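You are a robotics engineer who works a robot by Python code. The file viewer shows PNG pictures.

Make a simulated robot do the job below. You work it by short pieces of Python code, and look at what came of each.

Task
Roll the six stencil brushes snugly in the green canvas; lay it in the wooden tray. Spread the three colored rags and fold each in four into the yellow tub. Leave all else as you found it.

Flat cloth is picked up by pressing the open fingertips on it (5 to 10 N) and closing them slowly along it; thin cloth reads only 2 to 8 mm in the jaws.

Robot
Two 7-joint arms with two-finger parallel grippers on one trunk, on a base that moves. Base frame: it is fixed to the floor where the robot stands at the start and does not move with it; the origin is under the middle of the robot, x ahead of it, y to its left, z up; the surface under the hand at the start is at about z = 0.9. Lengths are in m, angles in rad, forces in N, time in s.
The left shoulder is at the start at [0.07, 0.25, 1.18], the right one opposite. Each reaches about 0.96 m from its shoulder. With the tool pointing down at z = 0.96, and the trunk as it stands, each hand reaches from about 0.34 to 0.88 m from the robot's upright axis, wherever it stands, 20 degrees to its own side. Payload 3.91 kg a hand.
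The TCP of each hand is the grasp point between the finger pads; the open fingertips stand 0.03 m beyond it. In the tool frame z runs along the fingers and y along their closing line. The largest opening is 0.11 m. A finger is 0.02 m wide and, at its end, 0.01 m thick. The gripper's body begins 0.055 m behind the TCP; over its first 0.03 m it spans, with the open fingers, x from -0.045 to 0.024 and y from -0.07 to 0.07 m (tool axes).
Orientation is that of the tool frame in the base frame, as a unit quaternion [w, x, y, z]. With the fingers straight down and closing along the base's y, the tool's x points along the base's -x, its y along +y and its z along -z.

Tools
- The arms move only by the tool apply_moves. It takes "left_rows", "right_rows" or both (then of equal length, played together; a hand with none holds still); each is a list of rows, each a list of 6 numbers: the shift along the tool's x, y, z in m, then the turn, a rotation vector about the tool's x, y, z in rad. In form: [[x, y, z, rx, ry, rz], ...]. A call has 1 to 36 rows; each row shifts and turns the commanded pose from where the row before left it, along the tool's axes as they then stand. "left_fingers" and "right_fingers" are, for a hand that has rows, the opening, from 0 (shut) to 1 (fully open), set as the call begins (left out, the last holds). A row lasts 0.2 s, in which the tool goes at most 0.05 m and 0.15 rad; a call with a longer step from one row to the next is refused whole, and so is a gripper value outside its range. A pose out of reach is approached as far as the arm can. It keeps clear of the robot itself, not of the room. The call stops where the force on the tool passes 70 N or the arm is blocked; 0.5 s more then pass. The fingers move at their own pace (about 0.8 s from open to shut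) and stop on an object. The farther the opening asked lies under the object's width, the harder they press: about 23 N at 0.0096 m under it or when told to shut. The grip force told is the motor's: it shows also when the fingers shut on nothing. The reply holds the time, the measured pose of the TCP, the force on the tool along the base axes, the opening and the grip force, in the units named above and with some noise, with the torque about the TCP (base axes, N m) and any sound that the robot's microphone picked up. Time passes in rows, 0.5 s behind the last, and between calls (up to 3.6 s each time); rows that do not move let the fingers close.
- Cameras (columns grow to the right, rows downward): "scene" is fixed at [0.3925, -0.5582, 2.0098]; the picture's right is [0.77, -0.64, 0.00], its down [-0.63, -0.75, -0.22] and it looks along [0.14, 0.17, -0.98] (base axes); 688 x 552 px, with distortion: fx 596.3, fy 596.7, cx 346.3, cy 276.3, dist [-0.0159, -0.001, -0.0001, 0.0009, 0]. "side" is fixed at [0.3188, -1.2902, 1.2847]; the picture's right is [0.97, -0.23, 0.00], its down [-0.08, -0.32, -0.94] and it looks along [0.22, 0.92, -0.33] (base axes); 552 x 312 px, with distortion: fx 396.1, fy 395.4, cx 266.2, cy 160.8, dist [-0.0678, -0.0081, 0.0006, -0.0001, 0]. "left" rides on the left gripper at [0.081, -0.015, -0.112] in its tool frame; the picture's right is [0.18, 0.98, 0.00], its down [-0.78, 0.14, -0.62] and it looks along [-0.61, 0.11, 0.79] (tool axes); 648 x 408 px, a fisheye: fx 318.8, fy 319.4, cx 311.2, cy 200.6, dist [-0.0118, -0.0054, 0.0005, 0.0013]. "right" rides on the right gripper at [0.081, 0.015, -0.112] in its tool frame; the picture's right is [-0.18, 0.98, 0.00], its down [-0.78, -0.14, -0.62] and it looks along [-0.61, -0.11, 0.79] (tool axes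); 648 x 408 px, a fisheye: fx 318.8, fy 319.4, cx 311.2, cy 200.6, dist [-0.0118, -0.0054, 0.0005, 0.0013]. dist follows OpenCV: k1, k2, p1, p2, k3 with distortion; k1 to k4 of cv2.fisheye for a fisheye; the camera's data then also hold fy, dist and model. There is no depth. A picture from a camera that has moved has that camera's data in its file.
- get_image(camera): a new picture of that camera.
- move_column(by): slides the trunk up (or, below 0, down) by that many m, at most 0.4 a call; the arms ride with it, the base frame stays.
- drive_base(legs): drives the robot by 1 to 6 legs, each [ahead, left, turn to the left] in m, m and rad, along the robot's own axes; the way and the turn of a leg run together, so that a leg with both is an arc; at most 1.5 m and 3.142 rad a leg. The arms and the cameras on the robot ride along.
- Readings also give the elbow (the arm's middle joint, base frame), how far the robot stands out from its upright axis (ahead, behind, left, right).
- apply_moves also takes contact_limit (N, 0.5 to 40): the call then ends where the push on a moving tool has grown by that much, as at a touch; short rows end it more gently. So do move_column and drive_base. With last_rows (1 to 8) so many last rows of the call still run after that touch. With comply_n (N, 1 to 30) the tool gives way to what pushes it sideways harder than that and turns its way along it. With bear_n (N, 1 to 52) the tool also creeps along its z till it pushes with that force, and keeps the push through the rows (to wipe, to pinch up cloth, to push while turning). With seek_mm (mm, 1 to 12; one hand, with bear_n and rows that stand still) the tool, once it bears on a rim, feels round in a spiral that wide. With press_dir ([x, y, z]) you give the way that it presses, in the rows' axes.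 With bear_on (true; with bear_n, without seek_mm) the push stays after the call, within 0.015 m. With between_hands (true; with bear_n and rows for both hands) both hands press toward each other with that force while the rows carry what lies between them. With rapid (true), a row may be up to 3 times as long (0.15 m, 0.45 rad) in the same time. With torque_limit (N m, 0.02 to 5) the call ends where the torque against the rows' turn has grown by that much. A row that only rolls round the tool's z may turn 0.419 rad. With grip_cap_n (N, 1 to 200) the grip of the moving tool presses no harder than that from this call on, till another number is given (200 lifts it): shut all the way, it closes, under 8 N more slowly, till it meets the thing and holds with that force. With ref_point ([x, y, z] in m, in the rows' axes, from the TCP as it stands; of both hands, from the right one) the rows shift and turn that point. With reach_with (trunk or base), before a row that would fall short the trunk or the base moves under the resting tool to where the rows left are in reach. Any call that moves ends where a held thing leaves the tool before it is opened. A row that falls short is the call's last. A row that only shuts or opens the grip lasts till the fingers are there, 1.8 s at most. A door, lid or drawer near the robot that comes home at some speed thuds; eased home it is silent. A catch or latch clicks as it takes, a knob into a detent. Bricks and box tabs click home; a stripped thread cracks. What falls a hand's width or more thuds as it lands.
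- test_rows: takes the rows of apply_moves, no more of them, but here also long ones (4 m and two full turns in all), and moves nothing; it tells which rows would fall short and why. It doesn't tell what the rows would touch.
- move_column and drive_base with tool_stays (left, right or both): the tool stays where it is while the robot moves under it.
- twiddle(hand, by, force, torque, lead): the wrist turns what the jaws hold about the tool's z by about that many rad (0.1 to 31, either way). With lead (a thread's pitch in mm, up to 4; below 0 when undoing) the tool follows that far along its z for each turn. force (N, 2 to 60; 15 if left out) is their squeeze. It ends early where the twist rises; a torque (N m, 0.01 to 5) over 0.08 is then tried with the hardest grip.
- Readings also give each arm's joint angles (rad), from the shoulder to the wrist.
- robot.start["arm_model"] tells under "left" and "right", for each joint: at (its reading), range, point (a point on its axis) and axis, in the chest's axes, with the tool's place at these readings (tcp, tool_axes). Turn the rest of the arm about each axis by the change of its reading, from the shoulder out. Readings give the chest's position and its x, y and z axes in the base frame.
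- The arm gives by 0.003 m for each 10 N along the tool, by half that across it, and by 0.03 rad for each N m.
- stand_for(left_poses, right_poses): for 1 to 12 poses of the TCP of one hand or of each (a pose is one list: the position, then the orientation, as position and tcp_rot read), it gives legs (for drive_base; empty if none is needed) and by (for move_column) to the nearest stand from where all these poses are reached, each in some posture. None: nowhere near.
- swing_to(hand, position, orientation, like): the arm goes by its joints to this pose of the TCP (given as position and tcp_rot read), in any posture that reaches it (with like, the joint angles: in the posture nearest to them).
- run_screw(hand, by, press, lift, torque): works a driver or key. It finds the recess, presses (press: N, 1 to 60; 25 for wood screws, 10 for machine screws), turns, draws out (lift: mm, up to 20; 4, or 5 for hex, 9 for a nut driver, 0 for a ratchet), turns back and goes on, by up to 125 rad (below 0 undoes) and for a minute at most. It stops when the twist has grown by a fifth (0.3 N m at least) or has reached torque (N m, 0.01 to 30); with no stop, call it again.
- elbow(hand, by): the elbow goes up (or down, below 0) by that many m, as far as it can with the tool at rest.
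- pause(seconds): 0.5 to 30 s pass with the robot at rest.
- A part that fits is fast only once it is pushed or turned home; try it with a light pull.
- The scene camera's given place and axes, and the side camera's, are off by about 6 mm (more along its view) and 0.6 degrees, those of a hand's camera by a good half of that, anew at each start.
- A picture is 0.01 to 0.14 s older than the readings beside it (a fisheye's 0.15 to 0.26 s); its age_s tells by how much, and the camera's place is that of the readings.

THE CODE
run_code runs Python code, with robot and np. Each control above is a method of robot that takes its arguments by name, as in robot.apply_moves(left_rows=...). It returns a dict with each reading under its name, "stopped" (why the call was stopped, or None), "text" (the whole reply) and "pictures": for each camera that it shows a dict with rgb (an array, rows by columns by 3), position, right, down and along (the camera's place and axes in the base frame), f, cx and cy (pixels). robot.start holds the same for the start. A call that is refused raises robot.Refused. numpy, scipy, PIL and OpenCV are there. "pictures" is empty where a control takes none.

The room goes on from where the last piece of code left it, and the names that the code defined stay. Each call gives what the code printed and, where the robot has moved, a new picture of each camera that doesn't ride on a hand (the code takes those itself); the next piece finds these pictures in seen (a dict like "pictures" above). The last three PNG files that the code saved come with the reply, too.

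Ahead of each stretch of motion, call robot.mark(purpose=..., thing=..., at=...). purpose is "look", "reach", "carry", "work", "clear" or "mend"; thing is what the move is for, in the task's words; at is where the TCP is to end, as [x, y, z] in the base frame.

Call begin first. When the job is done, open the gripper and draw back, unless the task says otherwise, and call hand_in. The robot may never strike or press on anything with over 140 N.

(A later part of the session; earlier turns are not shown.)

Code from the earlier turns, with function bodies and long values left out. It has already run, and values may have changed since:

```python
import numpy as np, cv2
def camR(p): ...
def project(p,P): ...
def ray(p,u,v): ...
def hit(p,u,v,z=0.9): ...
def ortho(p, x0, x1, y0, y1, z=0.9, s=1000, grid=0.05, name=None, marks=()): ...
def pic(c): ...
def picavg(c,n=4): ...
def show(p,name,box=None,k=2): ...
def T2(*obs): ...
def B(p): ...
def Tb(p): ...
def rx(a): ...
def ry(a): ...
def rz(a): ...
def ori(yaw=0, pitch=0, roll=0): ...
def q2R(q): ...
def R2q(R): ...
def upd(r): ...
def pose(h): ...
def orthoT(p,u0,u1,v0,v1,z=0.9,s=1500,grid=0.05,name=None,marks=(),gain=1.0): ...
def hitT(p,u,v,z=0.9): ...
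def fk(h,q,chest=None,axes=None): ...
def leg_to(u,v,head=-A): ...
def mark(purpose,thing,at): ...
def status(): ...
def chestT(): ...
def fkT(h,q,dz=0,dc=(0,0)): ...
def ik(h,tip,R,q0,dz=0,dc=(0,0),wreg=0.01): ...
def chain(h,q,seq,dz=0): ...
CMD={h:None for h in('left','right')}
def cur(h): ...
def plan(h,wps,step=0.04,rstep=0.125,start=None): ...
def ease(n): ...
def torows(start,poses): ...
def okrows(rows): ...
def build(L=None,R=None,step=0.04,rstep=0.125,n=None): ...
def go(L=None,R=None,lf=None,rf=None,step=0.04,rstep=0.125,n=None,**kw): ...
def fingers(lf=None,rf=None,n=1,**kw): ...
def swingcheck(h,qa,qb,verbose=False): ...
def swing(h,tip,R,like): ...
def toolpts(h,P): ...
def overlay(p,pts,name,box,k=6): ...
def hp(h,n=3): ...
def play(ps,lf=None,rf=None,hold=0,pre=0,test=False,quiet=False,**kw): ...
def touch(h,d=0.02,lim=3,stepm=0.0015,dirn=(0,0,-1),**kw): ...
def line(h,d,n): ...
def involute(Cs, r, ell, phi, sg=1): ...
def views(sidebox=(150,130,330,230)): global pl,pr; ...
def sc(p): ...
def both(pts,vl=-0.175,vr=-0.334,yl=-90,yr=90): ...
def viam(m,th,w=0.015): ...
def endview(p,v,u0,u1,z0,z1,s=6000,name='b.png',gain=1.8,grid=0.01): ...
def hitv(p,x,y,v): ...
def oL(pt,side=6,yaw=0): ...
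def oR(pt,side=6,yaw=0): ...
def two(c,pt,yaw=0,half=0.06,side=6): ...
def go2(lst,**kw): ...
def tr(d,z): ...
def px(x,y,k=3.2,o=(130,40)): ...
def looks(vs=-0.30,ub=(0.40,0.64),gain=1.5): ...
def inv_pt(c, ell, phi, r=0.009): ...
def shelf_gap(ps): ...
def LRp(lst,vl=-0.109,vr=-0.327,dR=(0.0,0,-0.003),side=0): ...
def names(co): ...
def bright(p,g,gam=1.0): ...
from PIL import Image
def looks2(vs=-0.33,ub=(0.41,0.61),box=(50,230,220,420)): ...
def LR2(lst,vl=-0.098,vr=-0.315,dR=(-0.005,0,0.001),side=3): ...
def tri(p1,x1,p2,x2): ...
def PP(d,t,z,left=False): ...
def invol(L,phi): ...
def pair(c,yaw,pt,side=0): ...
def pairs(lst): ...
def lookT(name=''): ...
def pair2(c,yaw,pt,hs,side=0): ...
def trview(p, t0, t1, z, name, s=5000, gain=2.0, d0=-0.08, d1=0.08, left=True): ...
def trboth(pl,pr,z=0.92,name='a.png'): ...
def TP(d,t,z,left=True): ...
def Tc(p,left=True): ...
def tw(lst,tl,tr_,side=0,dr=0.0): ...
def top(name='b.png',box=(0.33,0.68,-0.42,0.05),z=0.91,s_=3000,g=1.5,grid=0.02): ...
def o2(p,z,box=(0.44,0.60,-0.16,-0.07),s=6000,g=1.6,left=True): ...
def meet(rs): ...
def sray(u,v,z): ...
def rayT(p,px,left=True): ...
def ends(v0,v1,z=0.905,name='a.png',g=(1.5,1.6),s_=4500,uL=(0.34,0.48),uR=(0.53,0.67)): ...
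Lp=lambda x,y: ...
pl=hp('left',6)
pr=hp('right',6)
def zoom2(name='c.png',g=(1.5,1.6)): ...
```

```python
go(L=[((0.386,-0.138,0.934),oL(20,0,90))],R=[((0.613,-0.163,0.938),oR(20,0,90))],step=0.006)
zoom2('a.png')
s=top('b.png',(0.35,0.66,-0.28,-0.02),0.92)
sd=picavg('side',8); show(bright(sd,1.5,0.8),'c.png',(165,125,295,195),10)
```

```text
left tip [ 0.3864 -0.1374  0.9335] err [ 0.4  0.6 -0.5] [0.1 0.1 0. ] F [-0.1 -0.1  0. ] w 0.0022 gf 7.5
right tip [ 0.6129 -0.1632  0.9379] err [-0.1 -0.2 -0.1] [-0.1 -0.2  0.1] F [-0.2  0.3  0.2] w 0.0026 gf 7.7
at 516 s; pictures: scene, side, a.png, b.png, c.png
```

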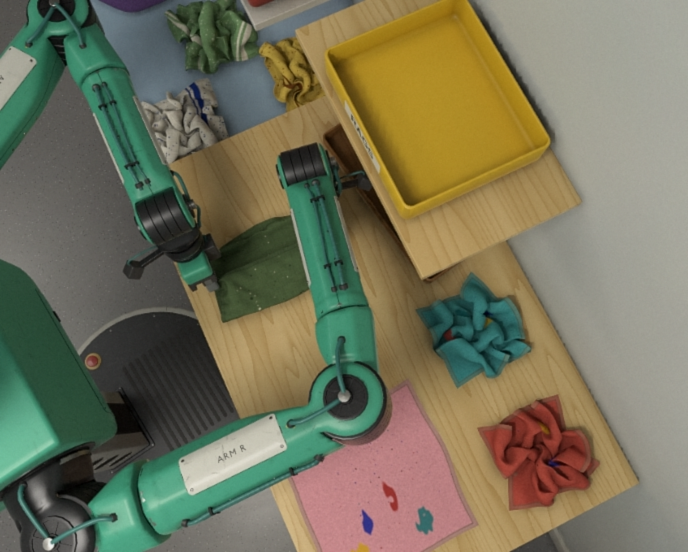

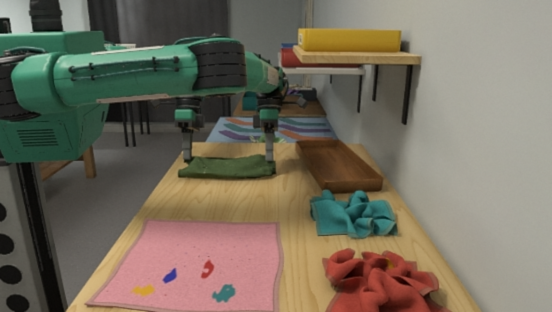

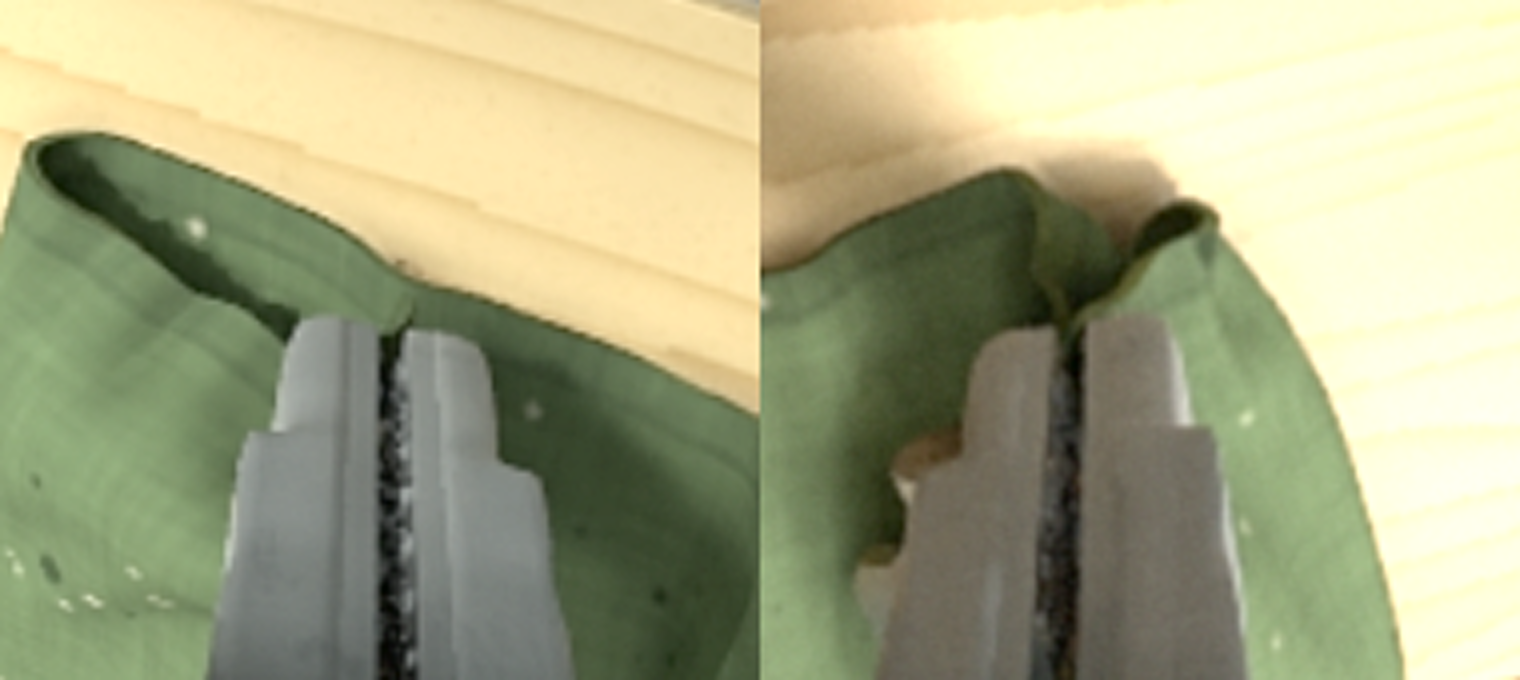

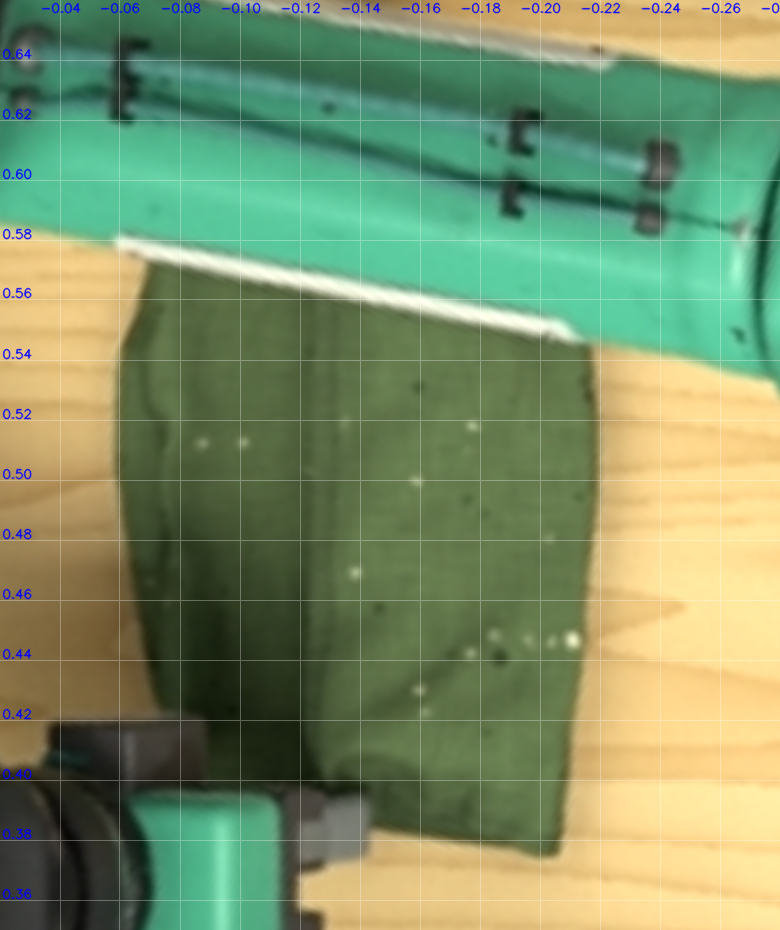

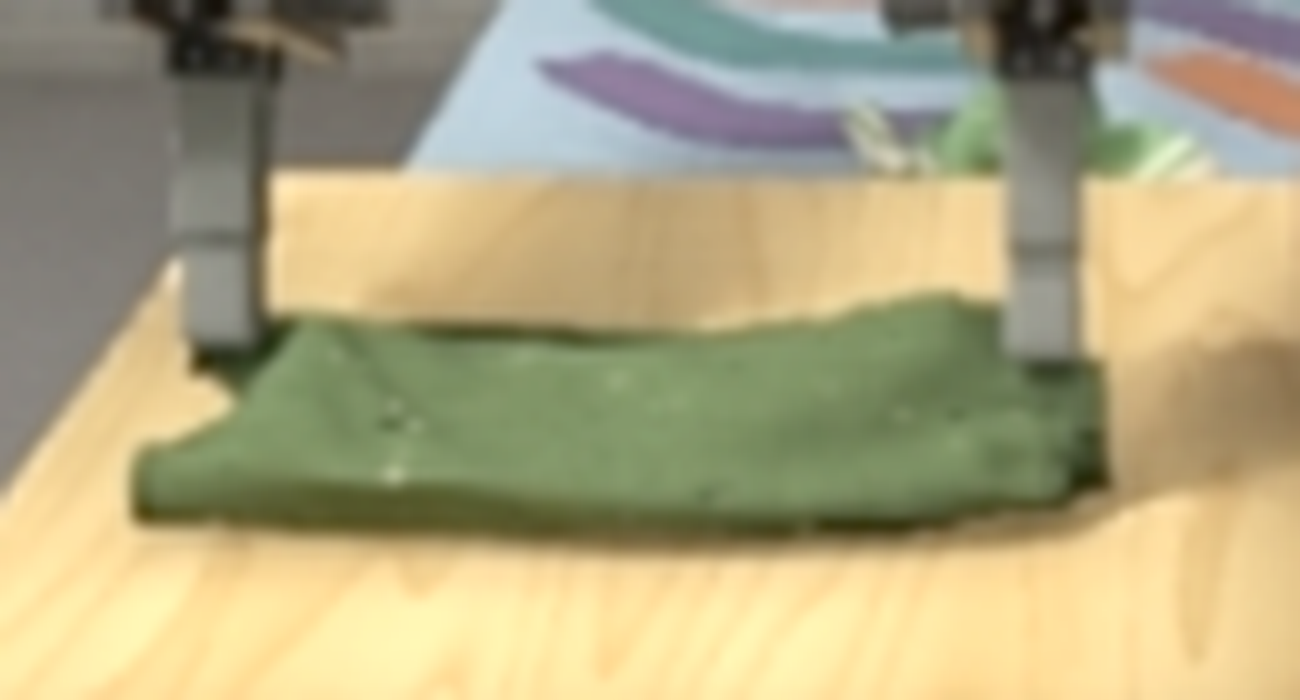

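```python
go(L=[((0.385,-0.121,0.931),oL(26,0,90)),((0.385,-0.123,0.917),oL(30,0,90))],R=[((0.614,-0.144,0.934),oR(26,0,90)),((0.614,-0.143,0.920),oR(30,0,90))],step=0.006)
zoom2('a.png')
s=top('b.png',(0.35,0.66,-0.28,-0.02),0.915)
sd=picavg('side',8); show(bright(sd,1.5,0.8),'c.png',(165,125,295,195),10)
```

```text
left tip [ 0.3842 -0.1224  0.9176] err [-0.8  0.6  0.6] [ 0.3 -0.3 -0. ] F [-0.1  0.1  0.6] w 0.0022 gf 7.7
right tip [ 0.6142 -0.1421  0.9209] err [0.2 0.9 0.9] [-0.  0. -0.] F [-0.2  0.5  0.8] w 0.0026 gf 7.9
at 518 s; pictures: scene, side, a.png, b.png, c.png
```

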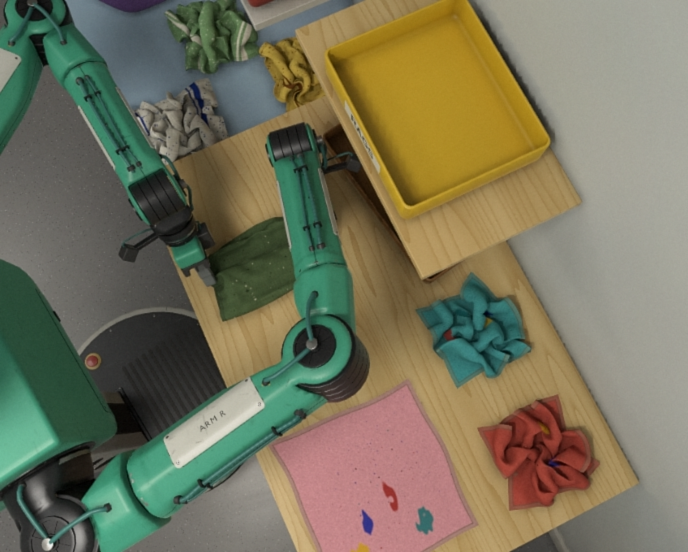

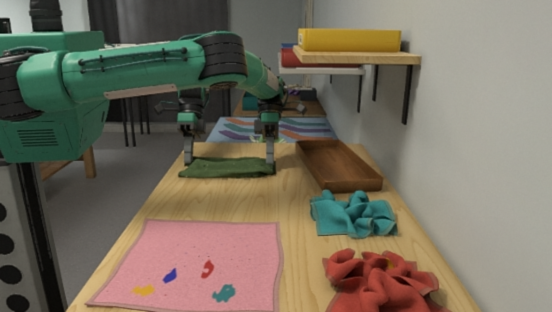

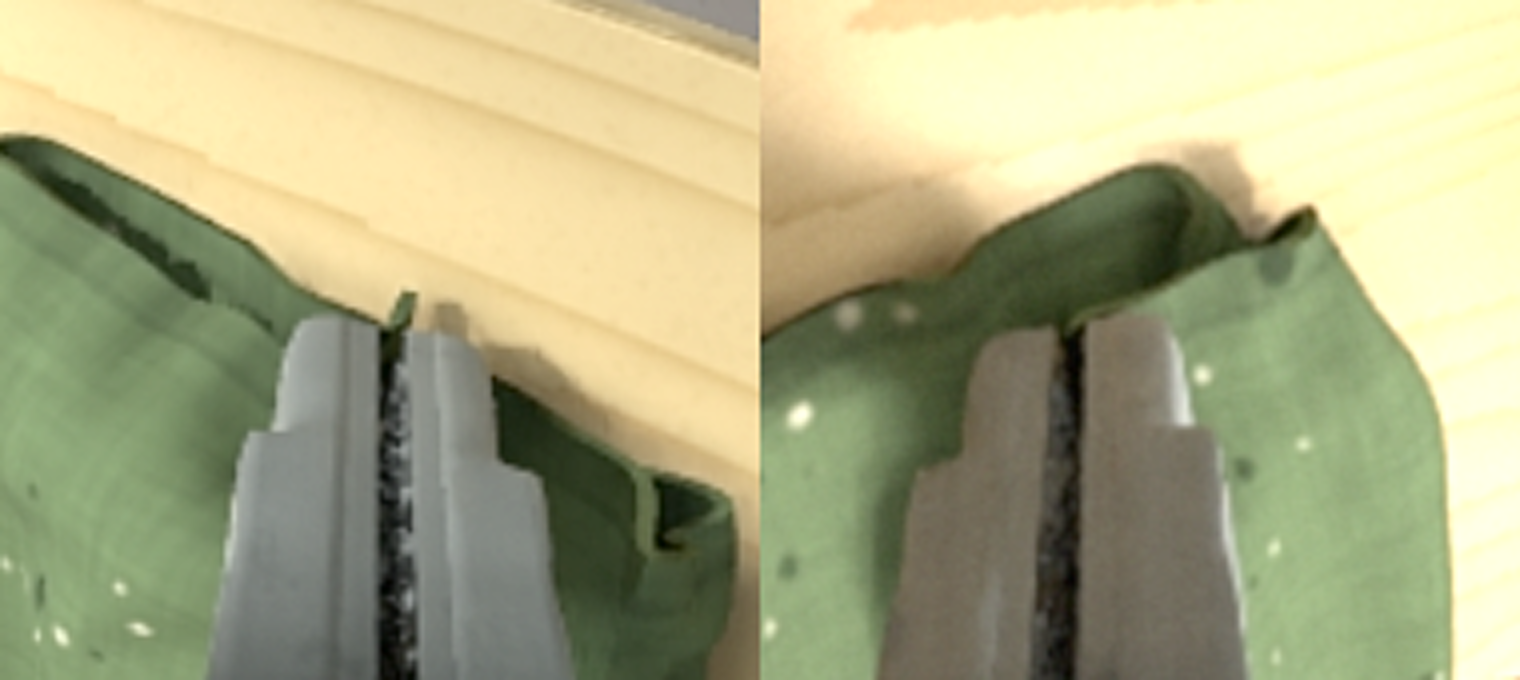

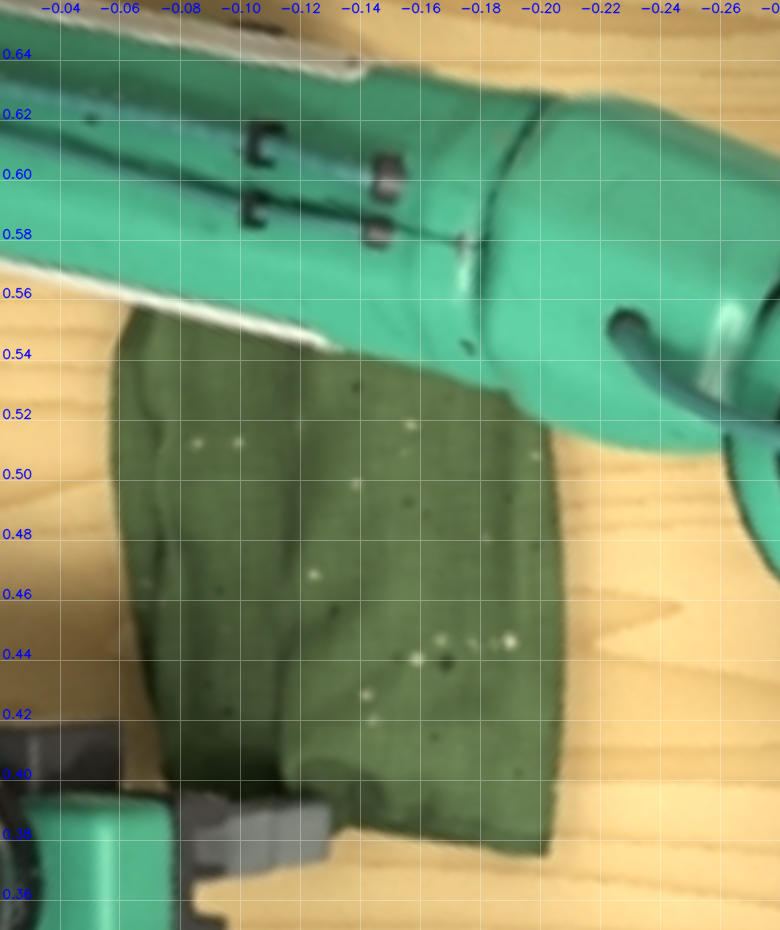

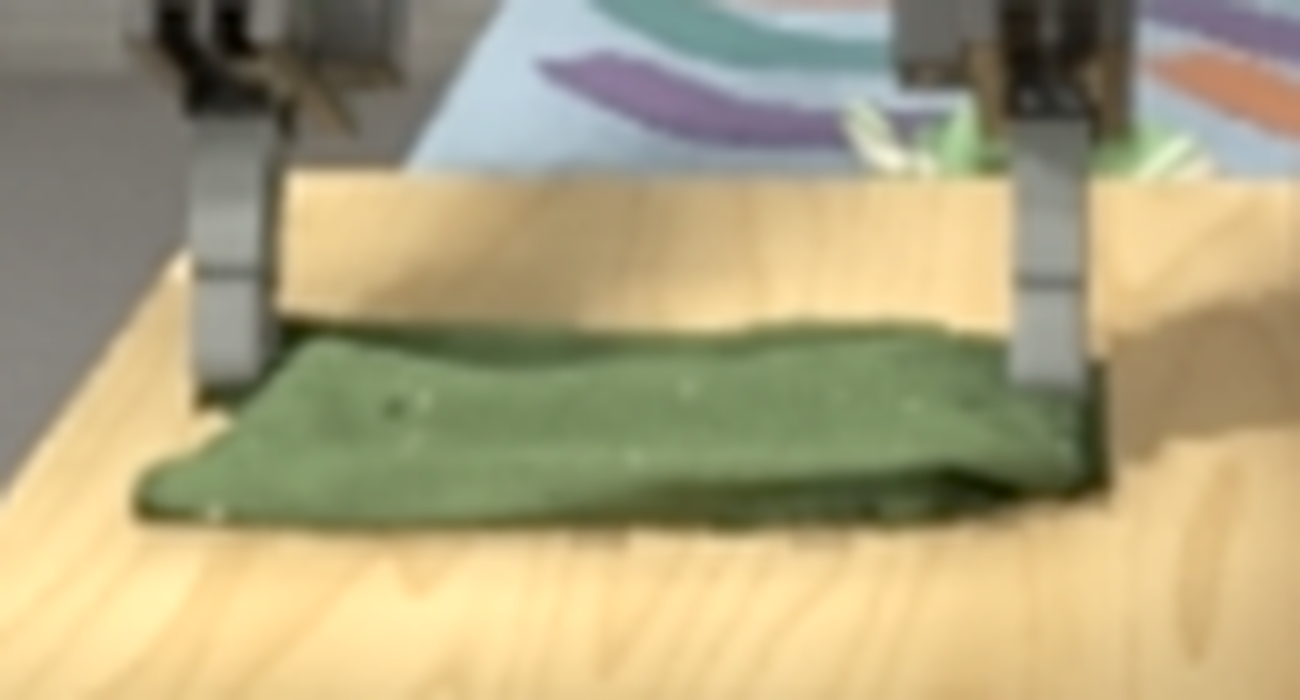

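```python
mark('clear','green canvas (inner flap)',(0.385,-0.10,0.97))
play({'left':line('left',(0,0.010,0.014),3),'right':line('right',(0,0.010,0.014),3)},lf=0.012,rf=0.012,pre=1)
mark('reach','green canvas (tail corners)',(0.42,-0.056,0.955))
go(L=[((0.395,-0.095,0.942),oL(20,0,90)),((0.42,-0.056,0.925),oL(-3,0,90))],R=[((0.61,-0.11,0.946),oR(20,0,90)),((0.598,-0.076,0.925),oR(6,0,90))],lf=0.024,rf=0.028,step=0.02)
pl,pr=ends(-0.16,-0.02,0.905,uL=(0.36,0.47),uR=(0.54,0.65),s_=5200)
s=top('b.png',(0.35,0.66,-0.28,-0.02),0.915)
Image.fromarray(cv2.resize(np.hstack([bright(pl,1.5,0.75)['rgb'][0:230,110:390],bright(pr,1.6,0.75)['rgb'][0:230,250:530]]),None,fx=2.7,fy=2.7,interpolation=cv2.INTER_CUBIC)).save('c.png')
```

```text
left tip [ 0.3841 -0.1125  0.9313] err [-0.1 -0.2 -0.3] [-0.1 -0.  -0. ] F [-0.1 -0.3  0.3] w 0.0122 gf 0.0
right tip [ 0.6143 -0.1323  0.9348] err [ 0.2 -0.2 -0.2] [-0.1  0.1 -0. ] F [-0.4  0.2  0.4] w 0.0126 gf 0.0
left tip [ 0.42   -0.0563  0.9251] err [ 0.  -0.3  0.1] [-0.1  0.3 -0.2] F [-0.3 -0.2  0.2] w 0.0242 gf 0.1
right tip [ 0.5971 -0.0763  0.9259] err [-0.9 -0.3  0.9] [ 0.  -0.1  0.1] F [0.2 0.1 0.5] w 0.0275 gf 0.1
at 521 s; pictures: scene, side, a.png, b.png, c.png
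```

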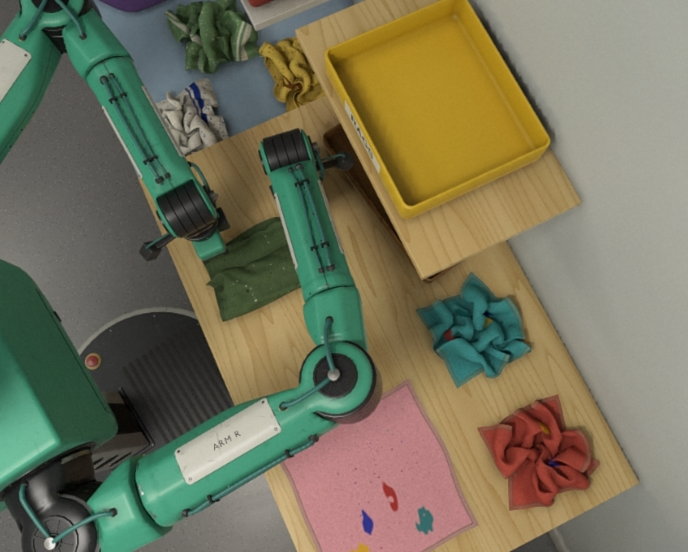

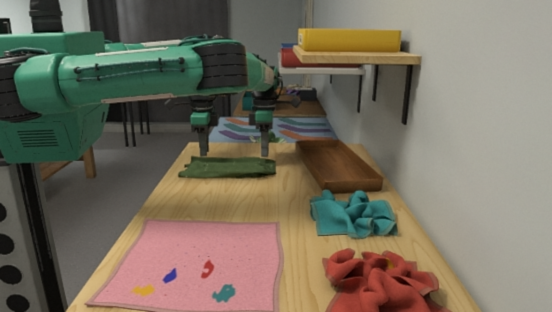

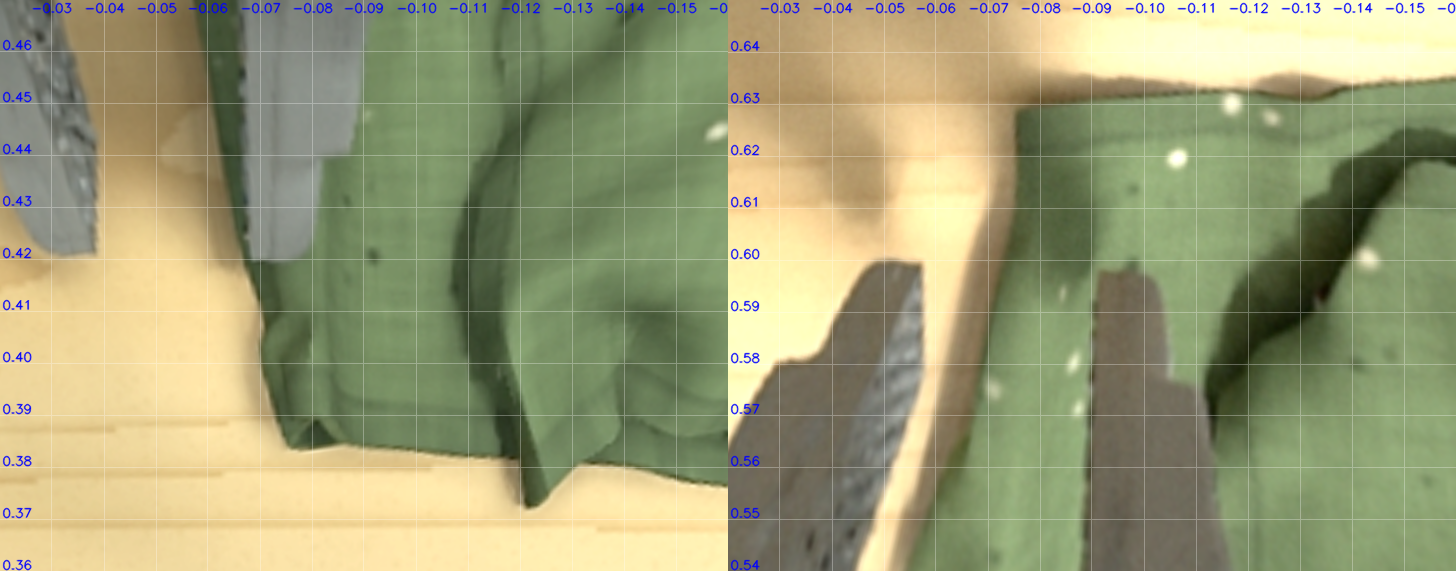

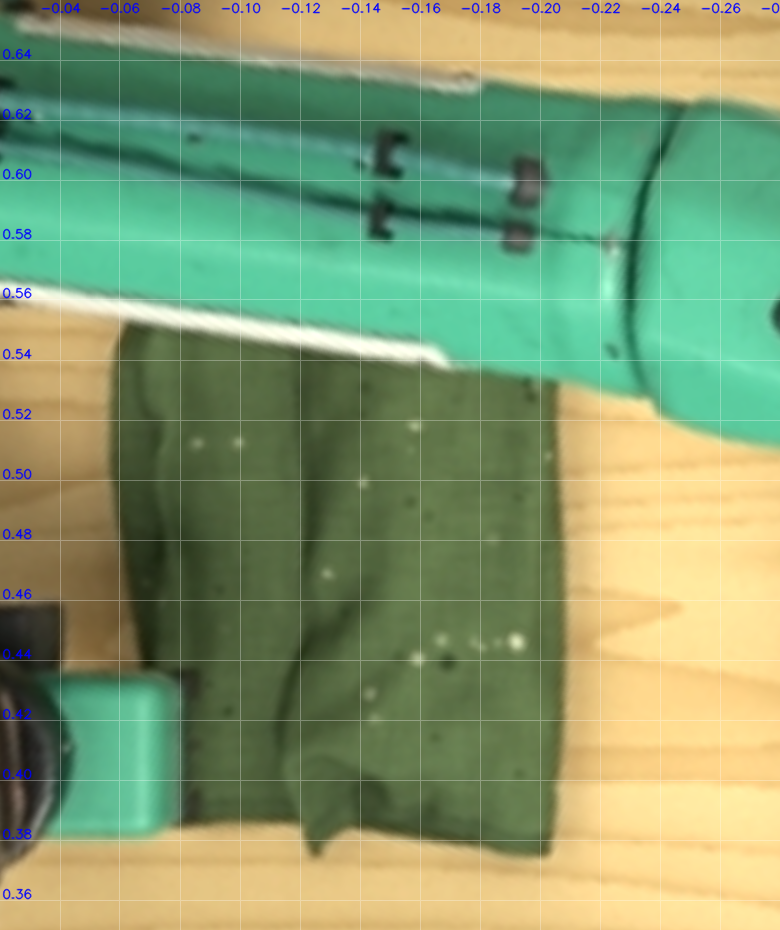

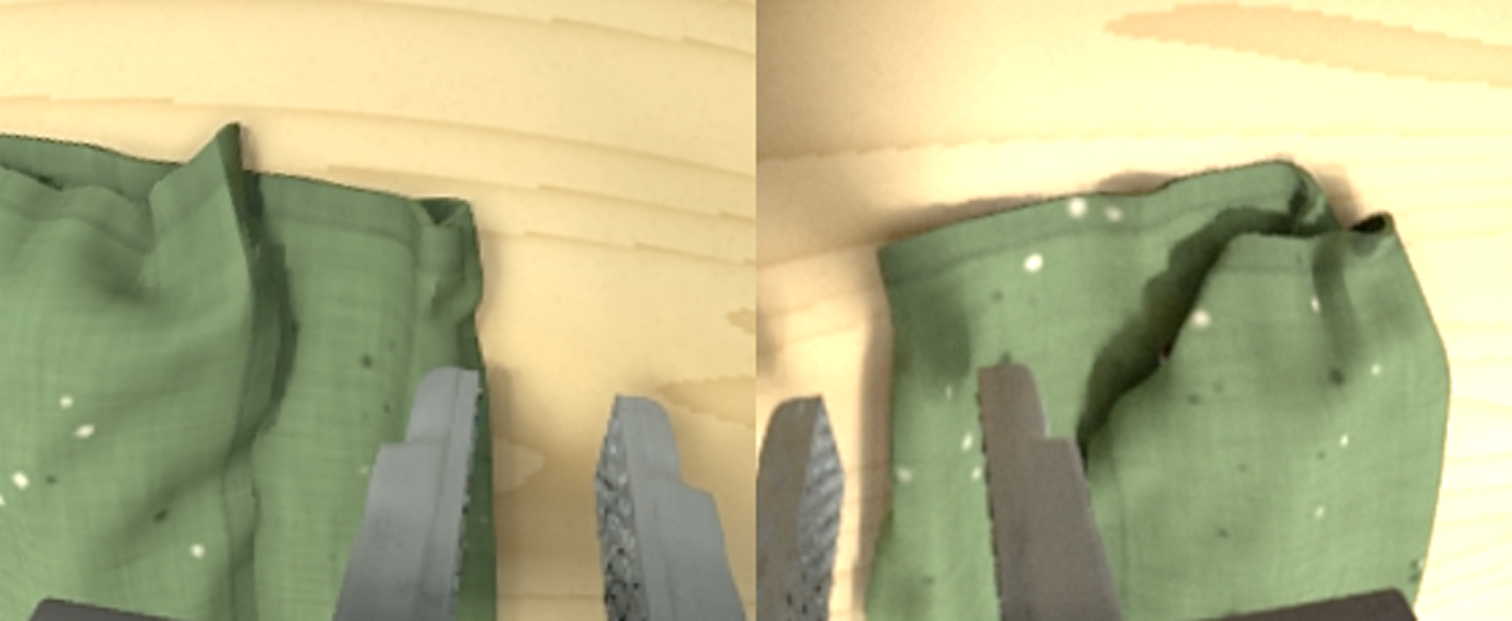

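```python
mark('work','green canvas (straighten the tail hem)',(0.435,-0.025,0.934))
go(L=[((0.435,-0.052,0.908),oL(-3,0,90))],R=[((0.598,-0.076,0.906),oR(6,0,90))],step=0.009)
play({'left':[cur('left')]*3,'right':[cur('right')]*3},bear_n=4)
play({'left':line('left',(0,0.028,0),10),'right':line('right',(0,-0.004,0),10)},rf=0,bear_n=4,grip_cap_n=7.8,hold=2)
pl,pr=ends(-0.14,0.0,0.905,uL=(0.36,0.47),uR=(0.54,0.65),s_=5200)
s=top('b.png',(0.35,0.66,-0.26,0.0),0.915)
```

```text
left tip [ 0.4348 -0.0521  0.9076] err [-0.2 -0.1 -0.4] [ 0.  -0.3 -0.2] F [-0.2  0.1  0.5] w 0.0242 gf 0.0
right tip [ 0.5986 -0.076   0.9052] err [ 0.6  0.  -0.8] [ 0.  -0.1  0.1] F [0.  0.2 1. ] w 0.0275 gf 0.1
left tip [ 0.4353 -0.0525  0.906 ] err [ 0.4 -0.5 -1.6] [-0.1 -0.  -0. ] F [-0.6  0.7  4.6] w 0.0238 gf 0.0
right tip [ 0.5986 -0.0761  0.9033] err [-0.1 -0.1 -1.9] [0. 0. 0.] F [0.  0.3 0.8] w 0.0275 gf 0.1
left tip [ 0.4351 -0.0241  0.9061] err [-0.2  0.5  0.1] [ 0.  -0.1 -0. ] F [-0.  -1.6  2.8] w 0.0243 gf 0.7
right tip [ 0.5981 -0.0802  0.9032] err [-0.5 -0.1 -0.1] [ 0.1  0.1 -0.5] F [-0.8  0.6  2.9] w 0.0029 gf 8.0
at 526 s; pictures: scene, side, a.png, b.png
```

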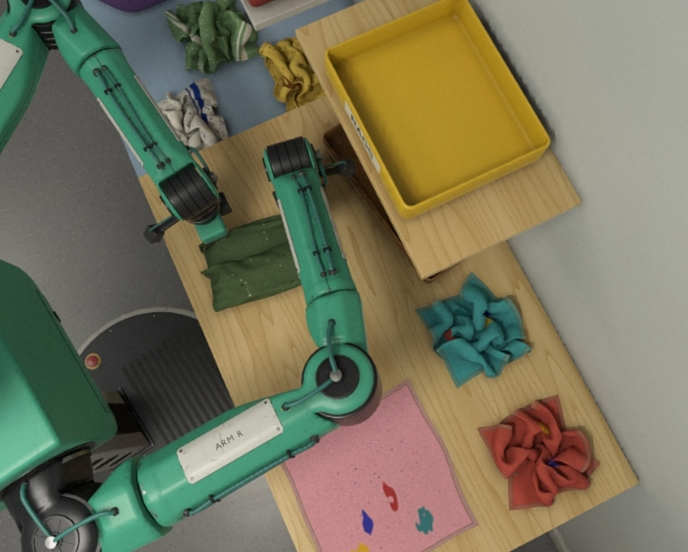

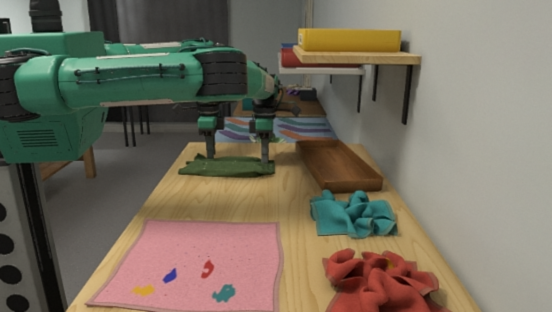

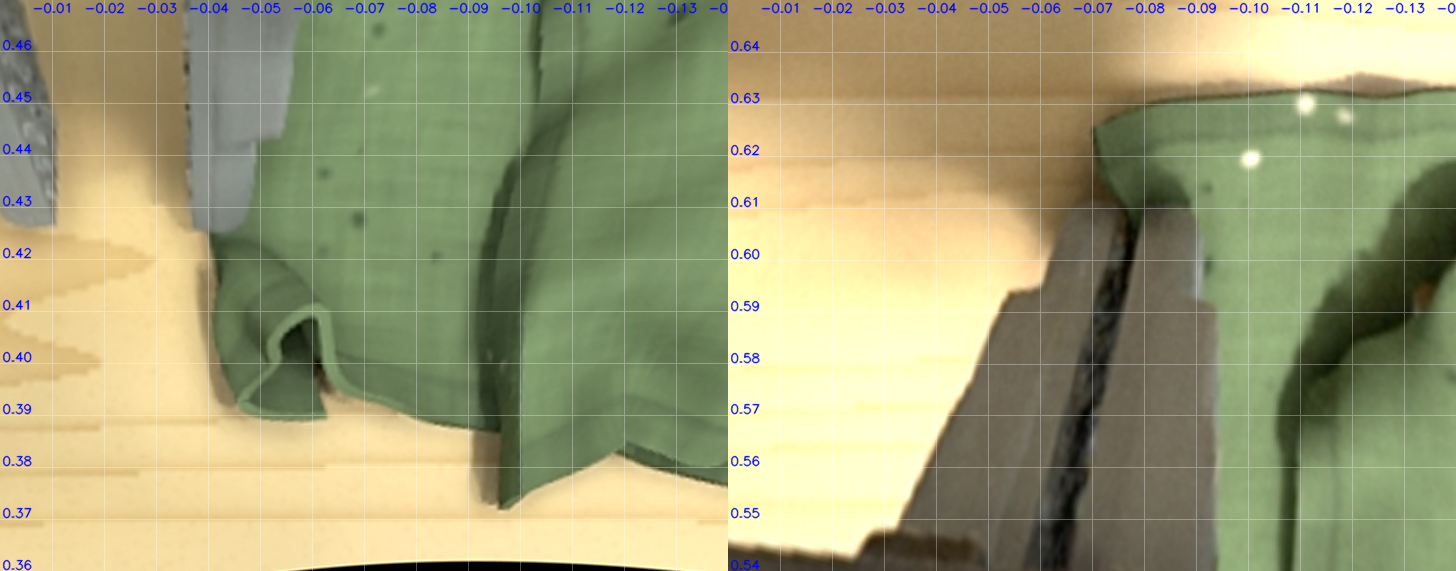

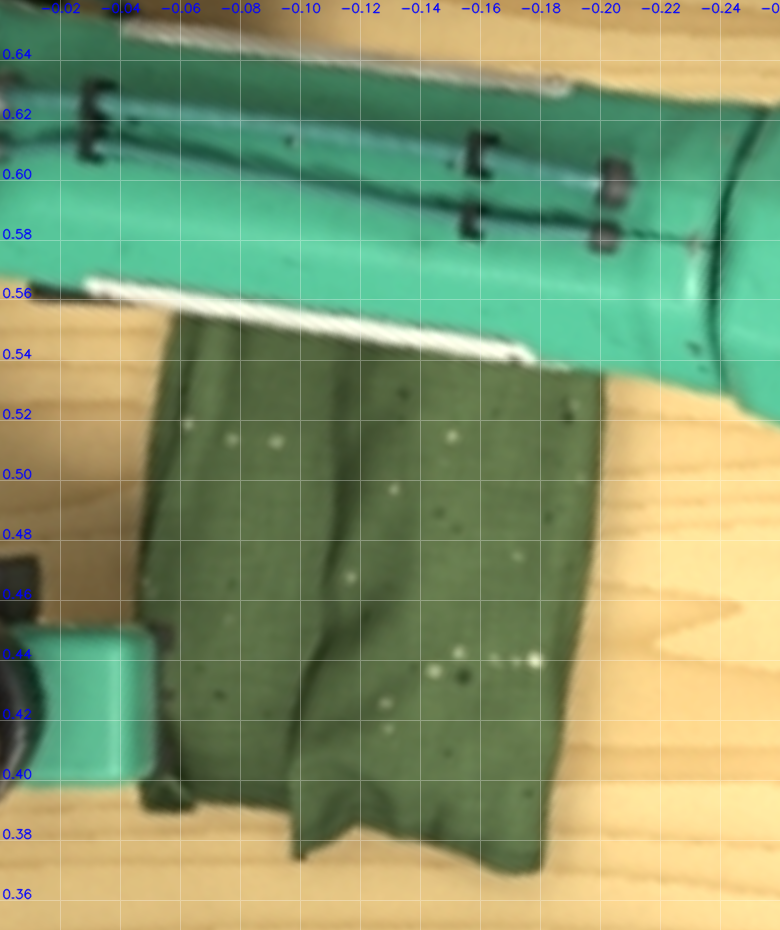

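```python
pl=hp('left',8);pr=hp('right',8)
show(bright(pl,1.4,0.8),'a.png',(20,0,340,260),4.5)
show(bright(pr,1.5,0.8),'c.png',(290,0,610,260),4.5)
s=top('b.png',(0.36,0.56,-0.22,-0.03),0.915,5500,1.6,0.01)
```

```text
at 526 s; pictures: a.png, c.png, b.png
```

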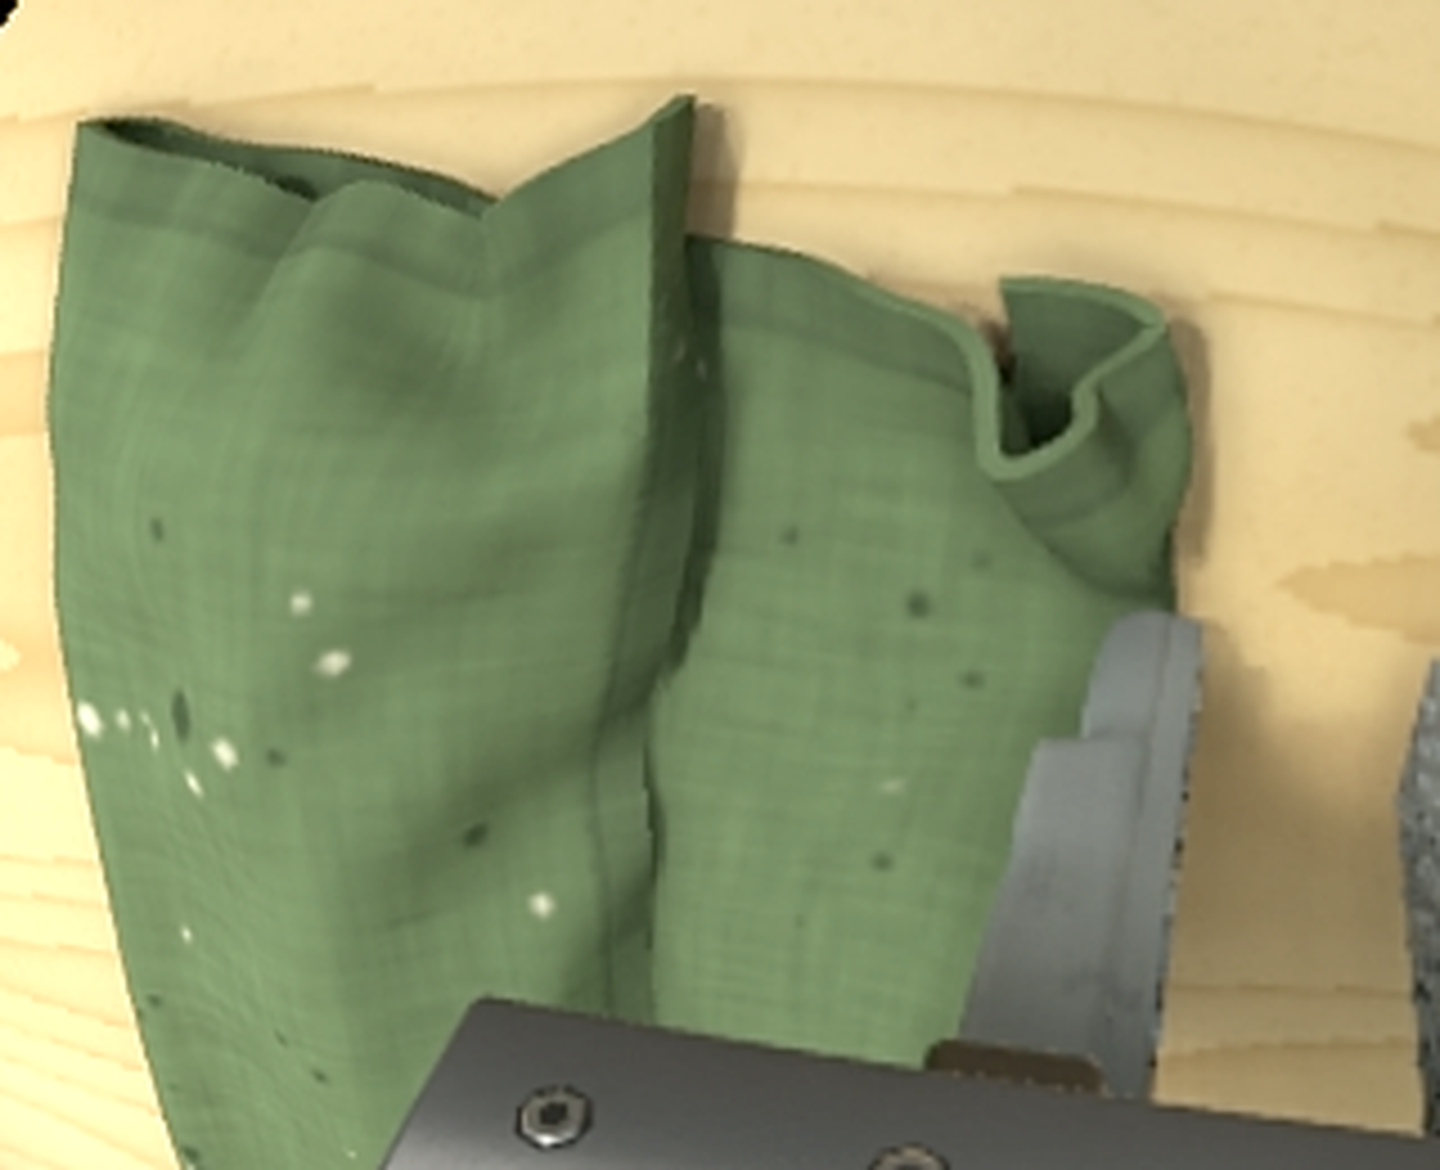

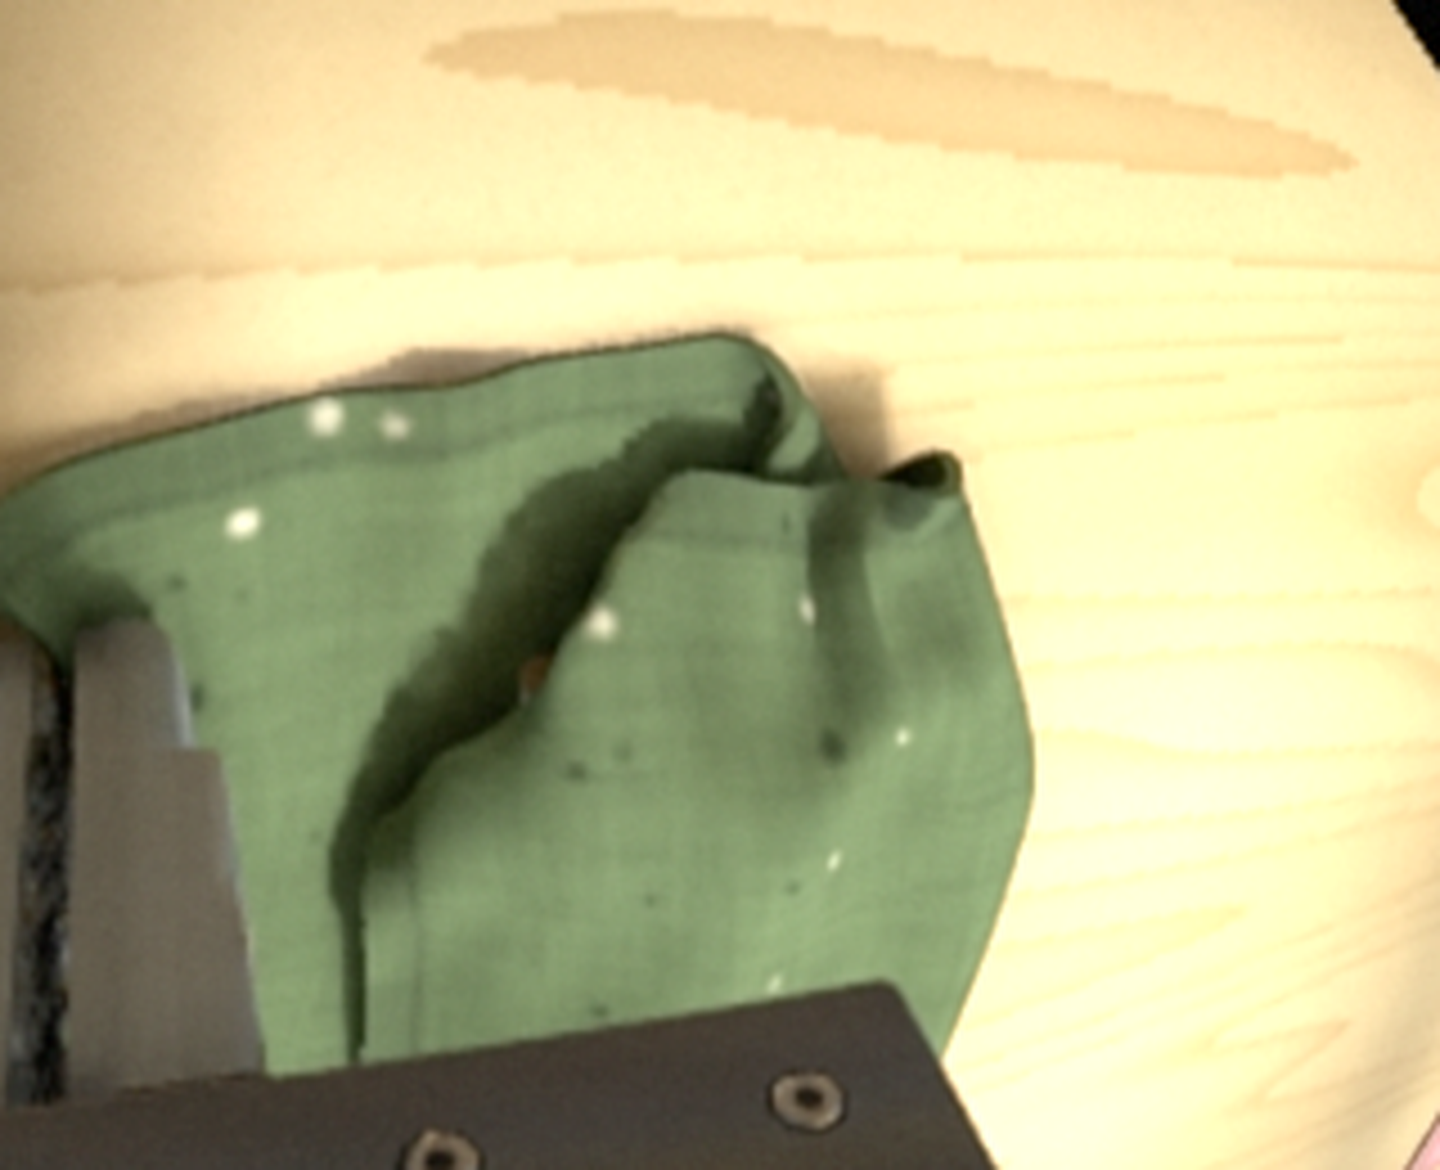

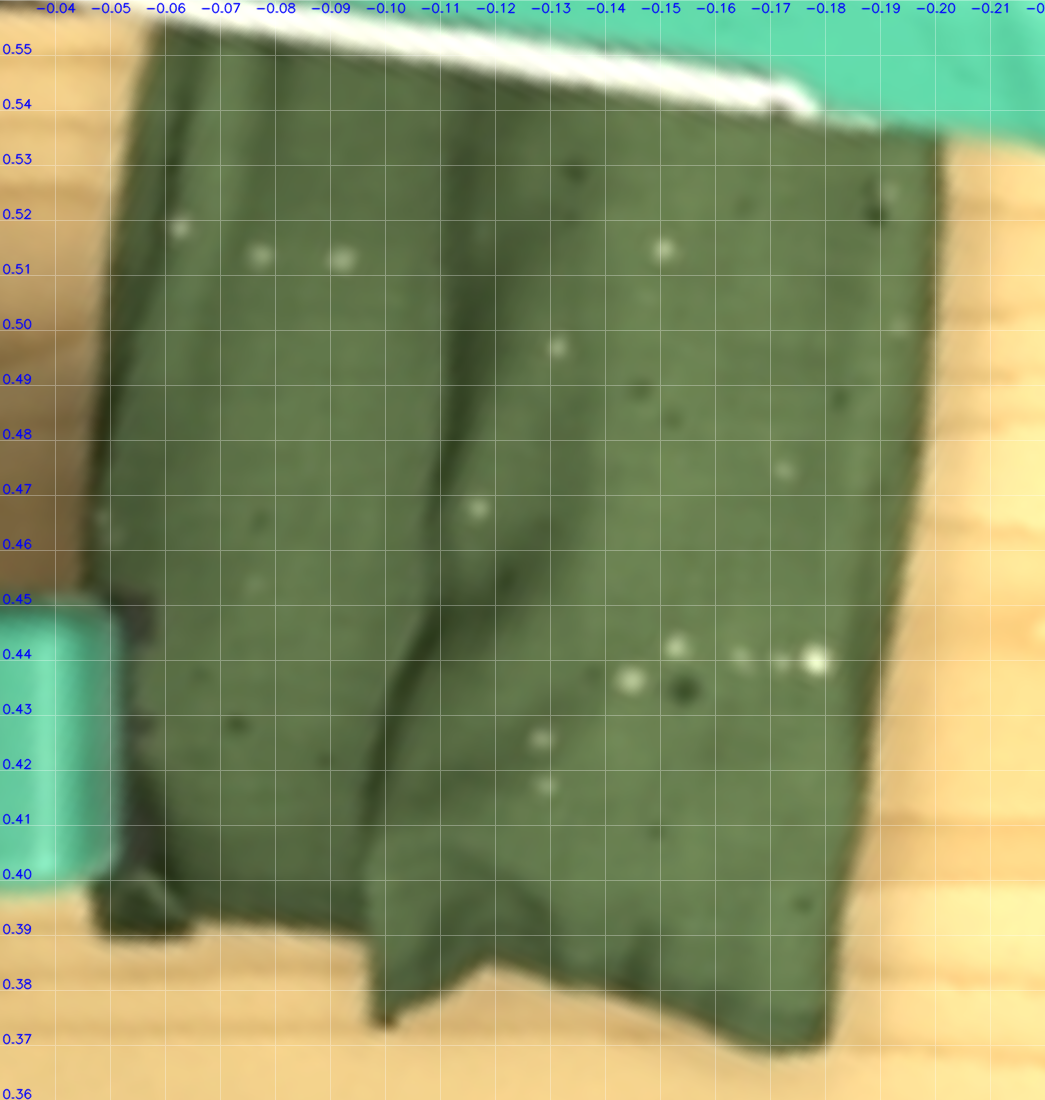

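```python
for nm,(su,sv),lp in [('D4',(0.4677,-0.1172),(541,904)),('dk',(0.4545,-0.122),(476,834)),('w427',(0.4257,-0.1287),(333,661)),('w418',(0.417,-0.1293),(300,601)),('dk437',(0.4375,-0.138),(276,757)),('w440',(0.4365,-0.145),(225,751)),('w442',(0.4425,-0.153),(194,783)),('dark',(0.4345,-0.1545),(180,711)),('s1',(0.4395,-0.172),(123,718)),('big',(0.44,-0.1785),(90,718)),('D3',(0.4745,-0.1727),(187,934)),('dk487',(0.4875,-0.183),(154,1000)),('dk489',(0.489,-0.1465),(320,1076)),('dk395',(0.3955,-0.176),(157,529))]:
    X,e=meet([Lp(*lp),sray(su,sv,0.915)]);print(nm,X.round(4),e, 's=%.4f'%(X[1]+0.11*(X[0]-0.5)))
```

```text
D4 [ 0.468  -0.1169  0.9154] [0.0005, 0.0005] s=-0.1205
dk [ 0.4552 -0.1226  0.9187] [0.0007, 0.0007] s=-0.1276
w427 [ 0.427  -0.1321  0.9275] [0.0004, 0.0004] s=-0.1401
w418 [ 0.4186 -0.1334  0.9298] [0.0004, 0.0004] s=-0.1424
dk437 [ 0.4388 -0.1419  0.9297] [0.0004, 0.0004] s=-0.1487
w440 [ 0.4379 -0.149   0.9305] [0.0004, 0.0004] s=-0.1559
w442 [ 0.4438 -0.1566  0.9295] [0.0004, 0.0004] s=-0.1628
dark [ 0.4355 -0.1577  0.9272] [0.0002, 0.0002] s=-0.1648
s1 [ 0.4404 -0.1735  0.9221] [0.0005, 0.0005] s=-0.1801
big [ 0.4409 -0.18    0.9221] [0.0005, 0.0005] s=-0.1865
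D3 [ 0.4752 -0.1742  0.9226] [0.0006, 0.0006] s=-0.1770
dk487 [ 0.488  -0.185   0.9243] [0.0004, 0.0004] s=-0.1863
dk489 [ 0.4897 -0.1505  0.931 ] [0.0005, 0.0005] s=-0.1516
dk395 [ 0.4066 -0.1704  0.9158] [0.0124, 0.0124] s=-0.1807
at 526 s; pictures: none, as the robot has not moved
```

```python
CMD['left']=CMD['right']=None
mark('reach','green canvas (tail, near corner)',(0.422,-0.047,0.934))
go(L=[((0.433,-0.028,0.918),oL(0,0,90)),((0.426,-0.042,0.921),oL(5,0,90)),((0.423,-0.047,0.909),oL(7,0,90))],lf=0.028,step=0.01)
play({'left':[cur('left')]*3},bear_n=5)
play({'left':line('left',(0,-0.006,0),10)},lf=0,bear_n=5,grip_cap_n=7.8,hold=2)
zoom2('a.png'); status()
```

```text
left tip [ 0.423  -0.0462  0.9071] err [ 0.   0.8 -1.9] [0.1 0.3 0.2] F [-0.3 -0.3  0.7] w 0.0285 gf 0.1
left tip [ 0.423  -0.0473  0.9052] err [-0.  -1.1 -1.9] [0. 0. 0.] F [-0.5  0.5  4.9] w 0.0285 gf 0.6
left tip [ 0.4232 -0.0531  0.9053] err [0.2 0.2 0.1] [-0.2  0.1 -0. ] F [-0.1  1.   5.2] w 0.0035 gf 9.0
left tip [ 0.4232 -0.0531  0.9053] z [-0.01 -0.12 -0.99] y [-0.    0.99 -0.12] F [-0.1  1.   5.2] w 0.0035 gf 9.0 elb [0.34 0.33 1.17] q [ 1.56  0.64 -1.72  2.19  1.5  -1.33  1.4 ]
right tip [ 0.5982 -0.0801  0.9031] z [-0.   -0.1  -0.99] y [-0.01 -0.99  0.1 ] F [-0.4  0.6  3. ] w 0.0029 gf 8.2 elb [ 0.52 -0.41  1.2 ] q [ 1.63  0.15 -1.79  1.44  1.64 -1.47 -1.71]
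base [ 0.013 -0.202] 9.0 chest z 1.1779 t 532.3 stopped None
at 532 s; pictures: scene, side, a.png
```

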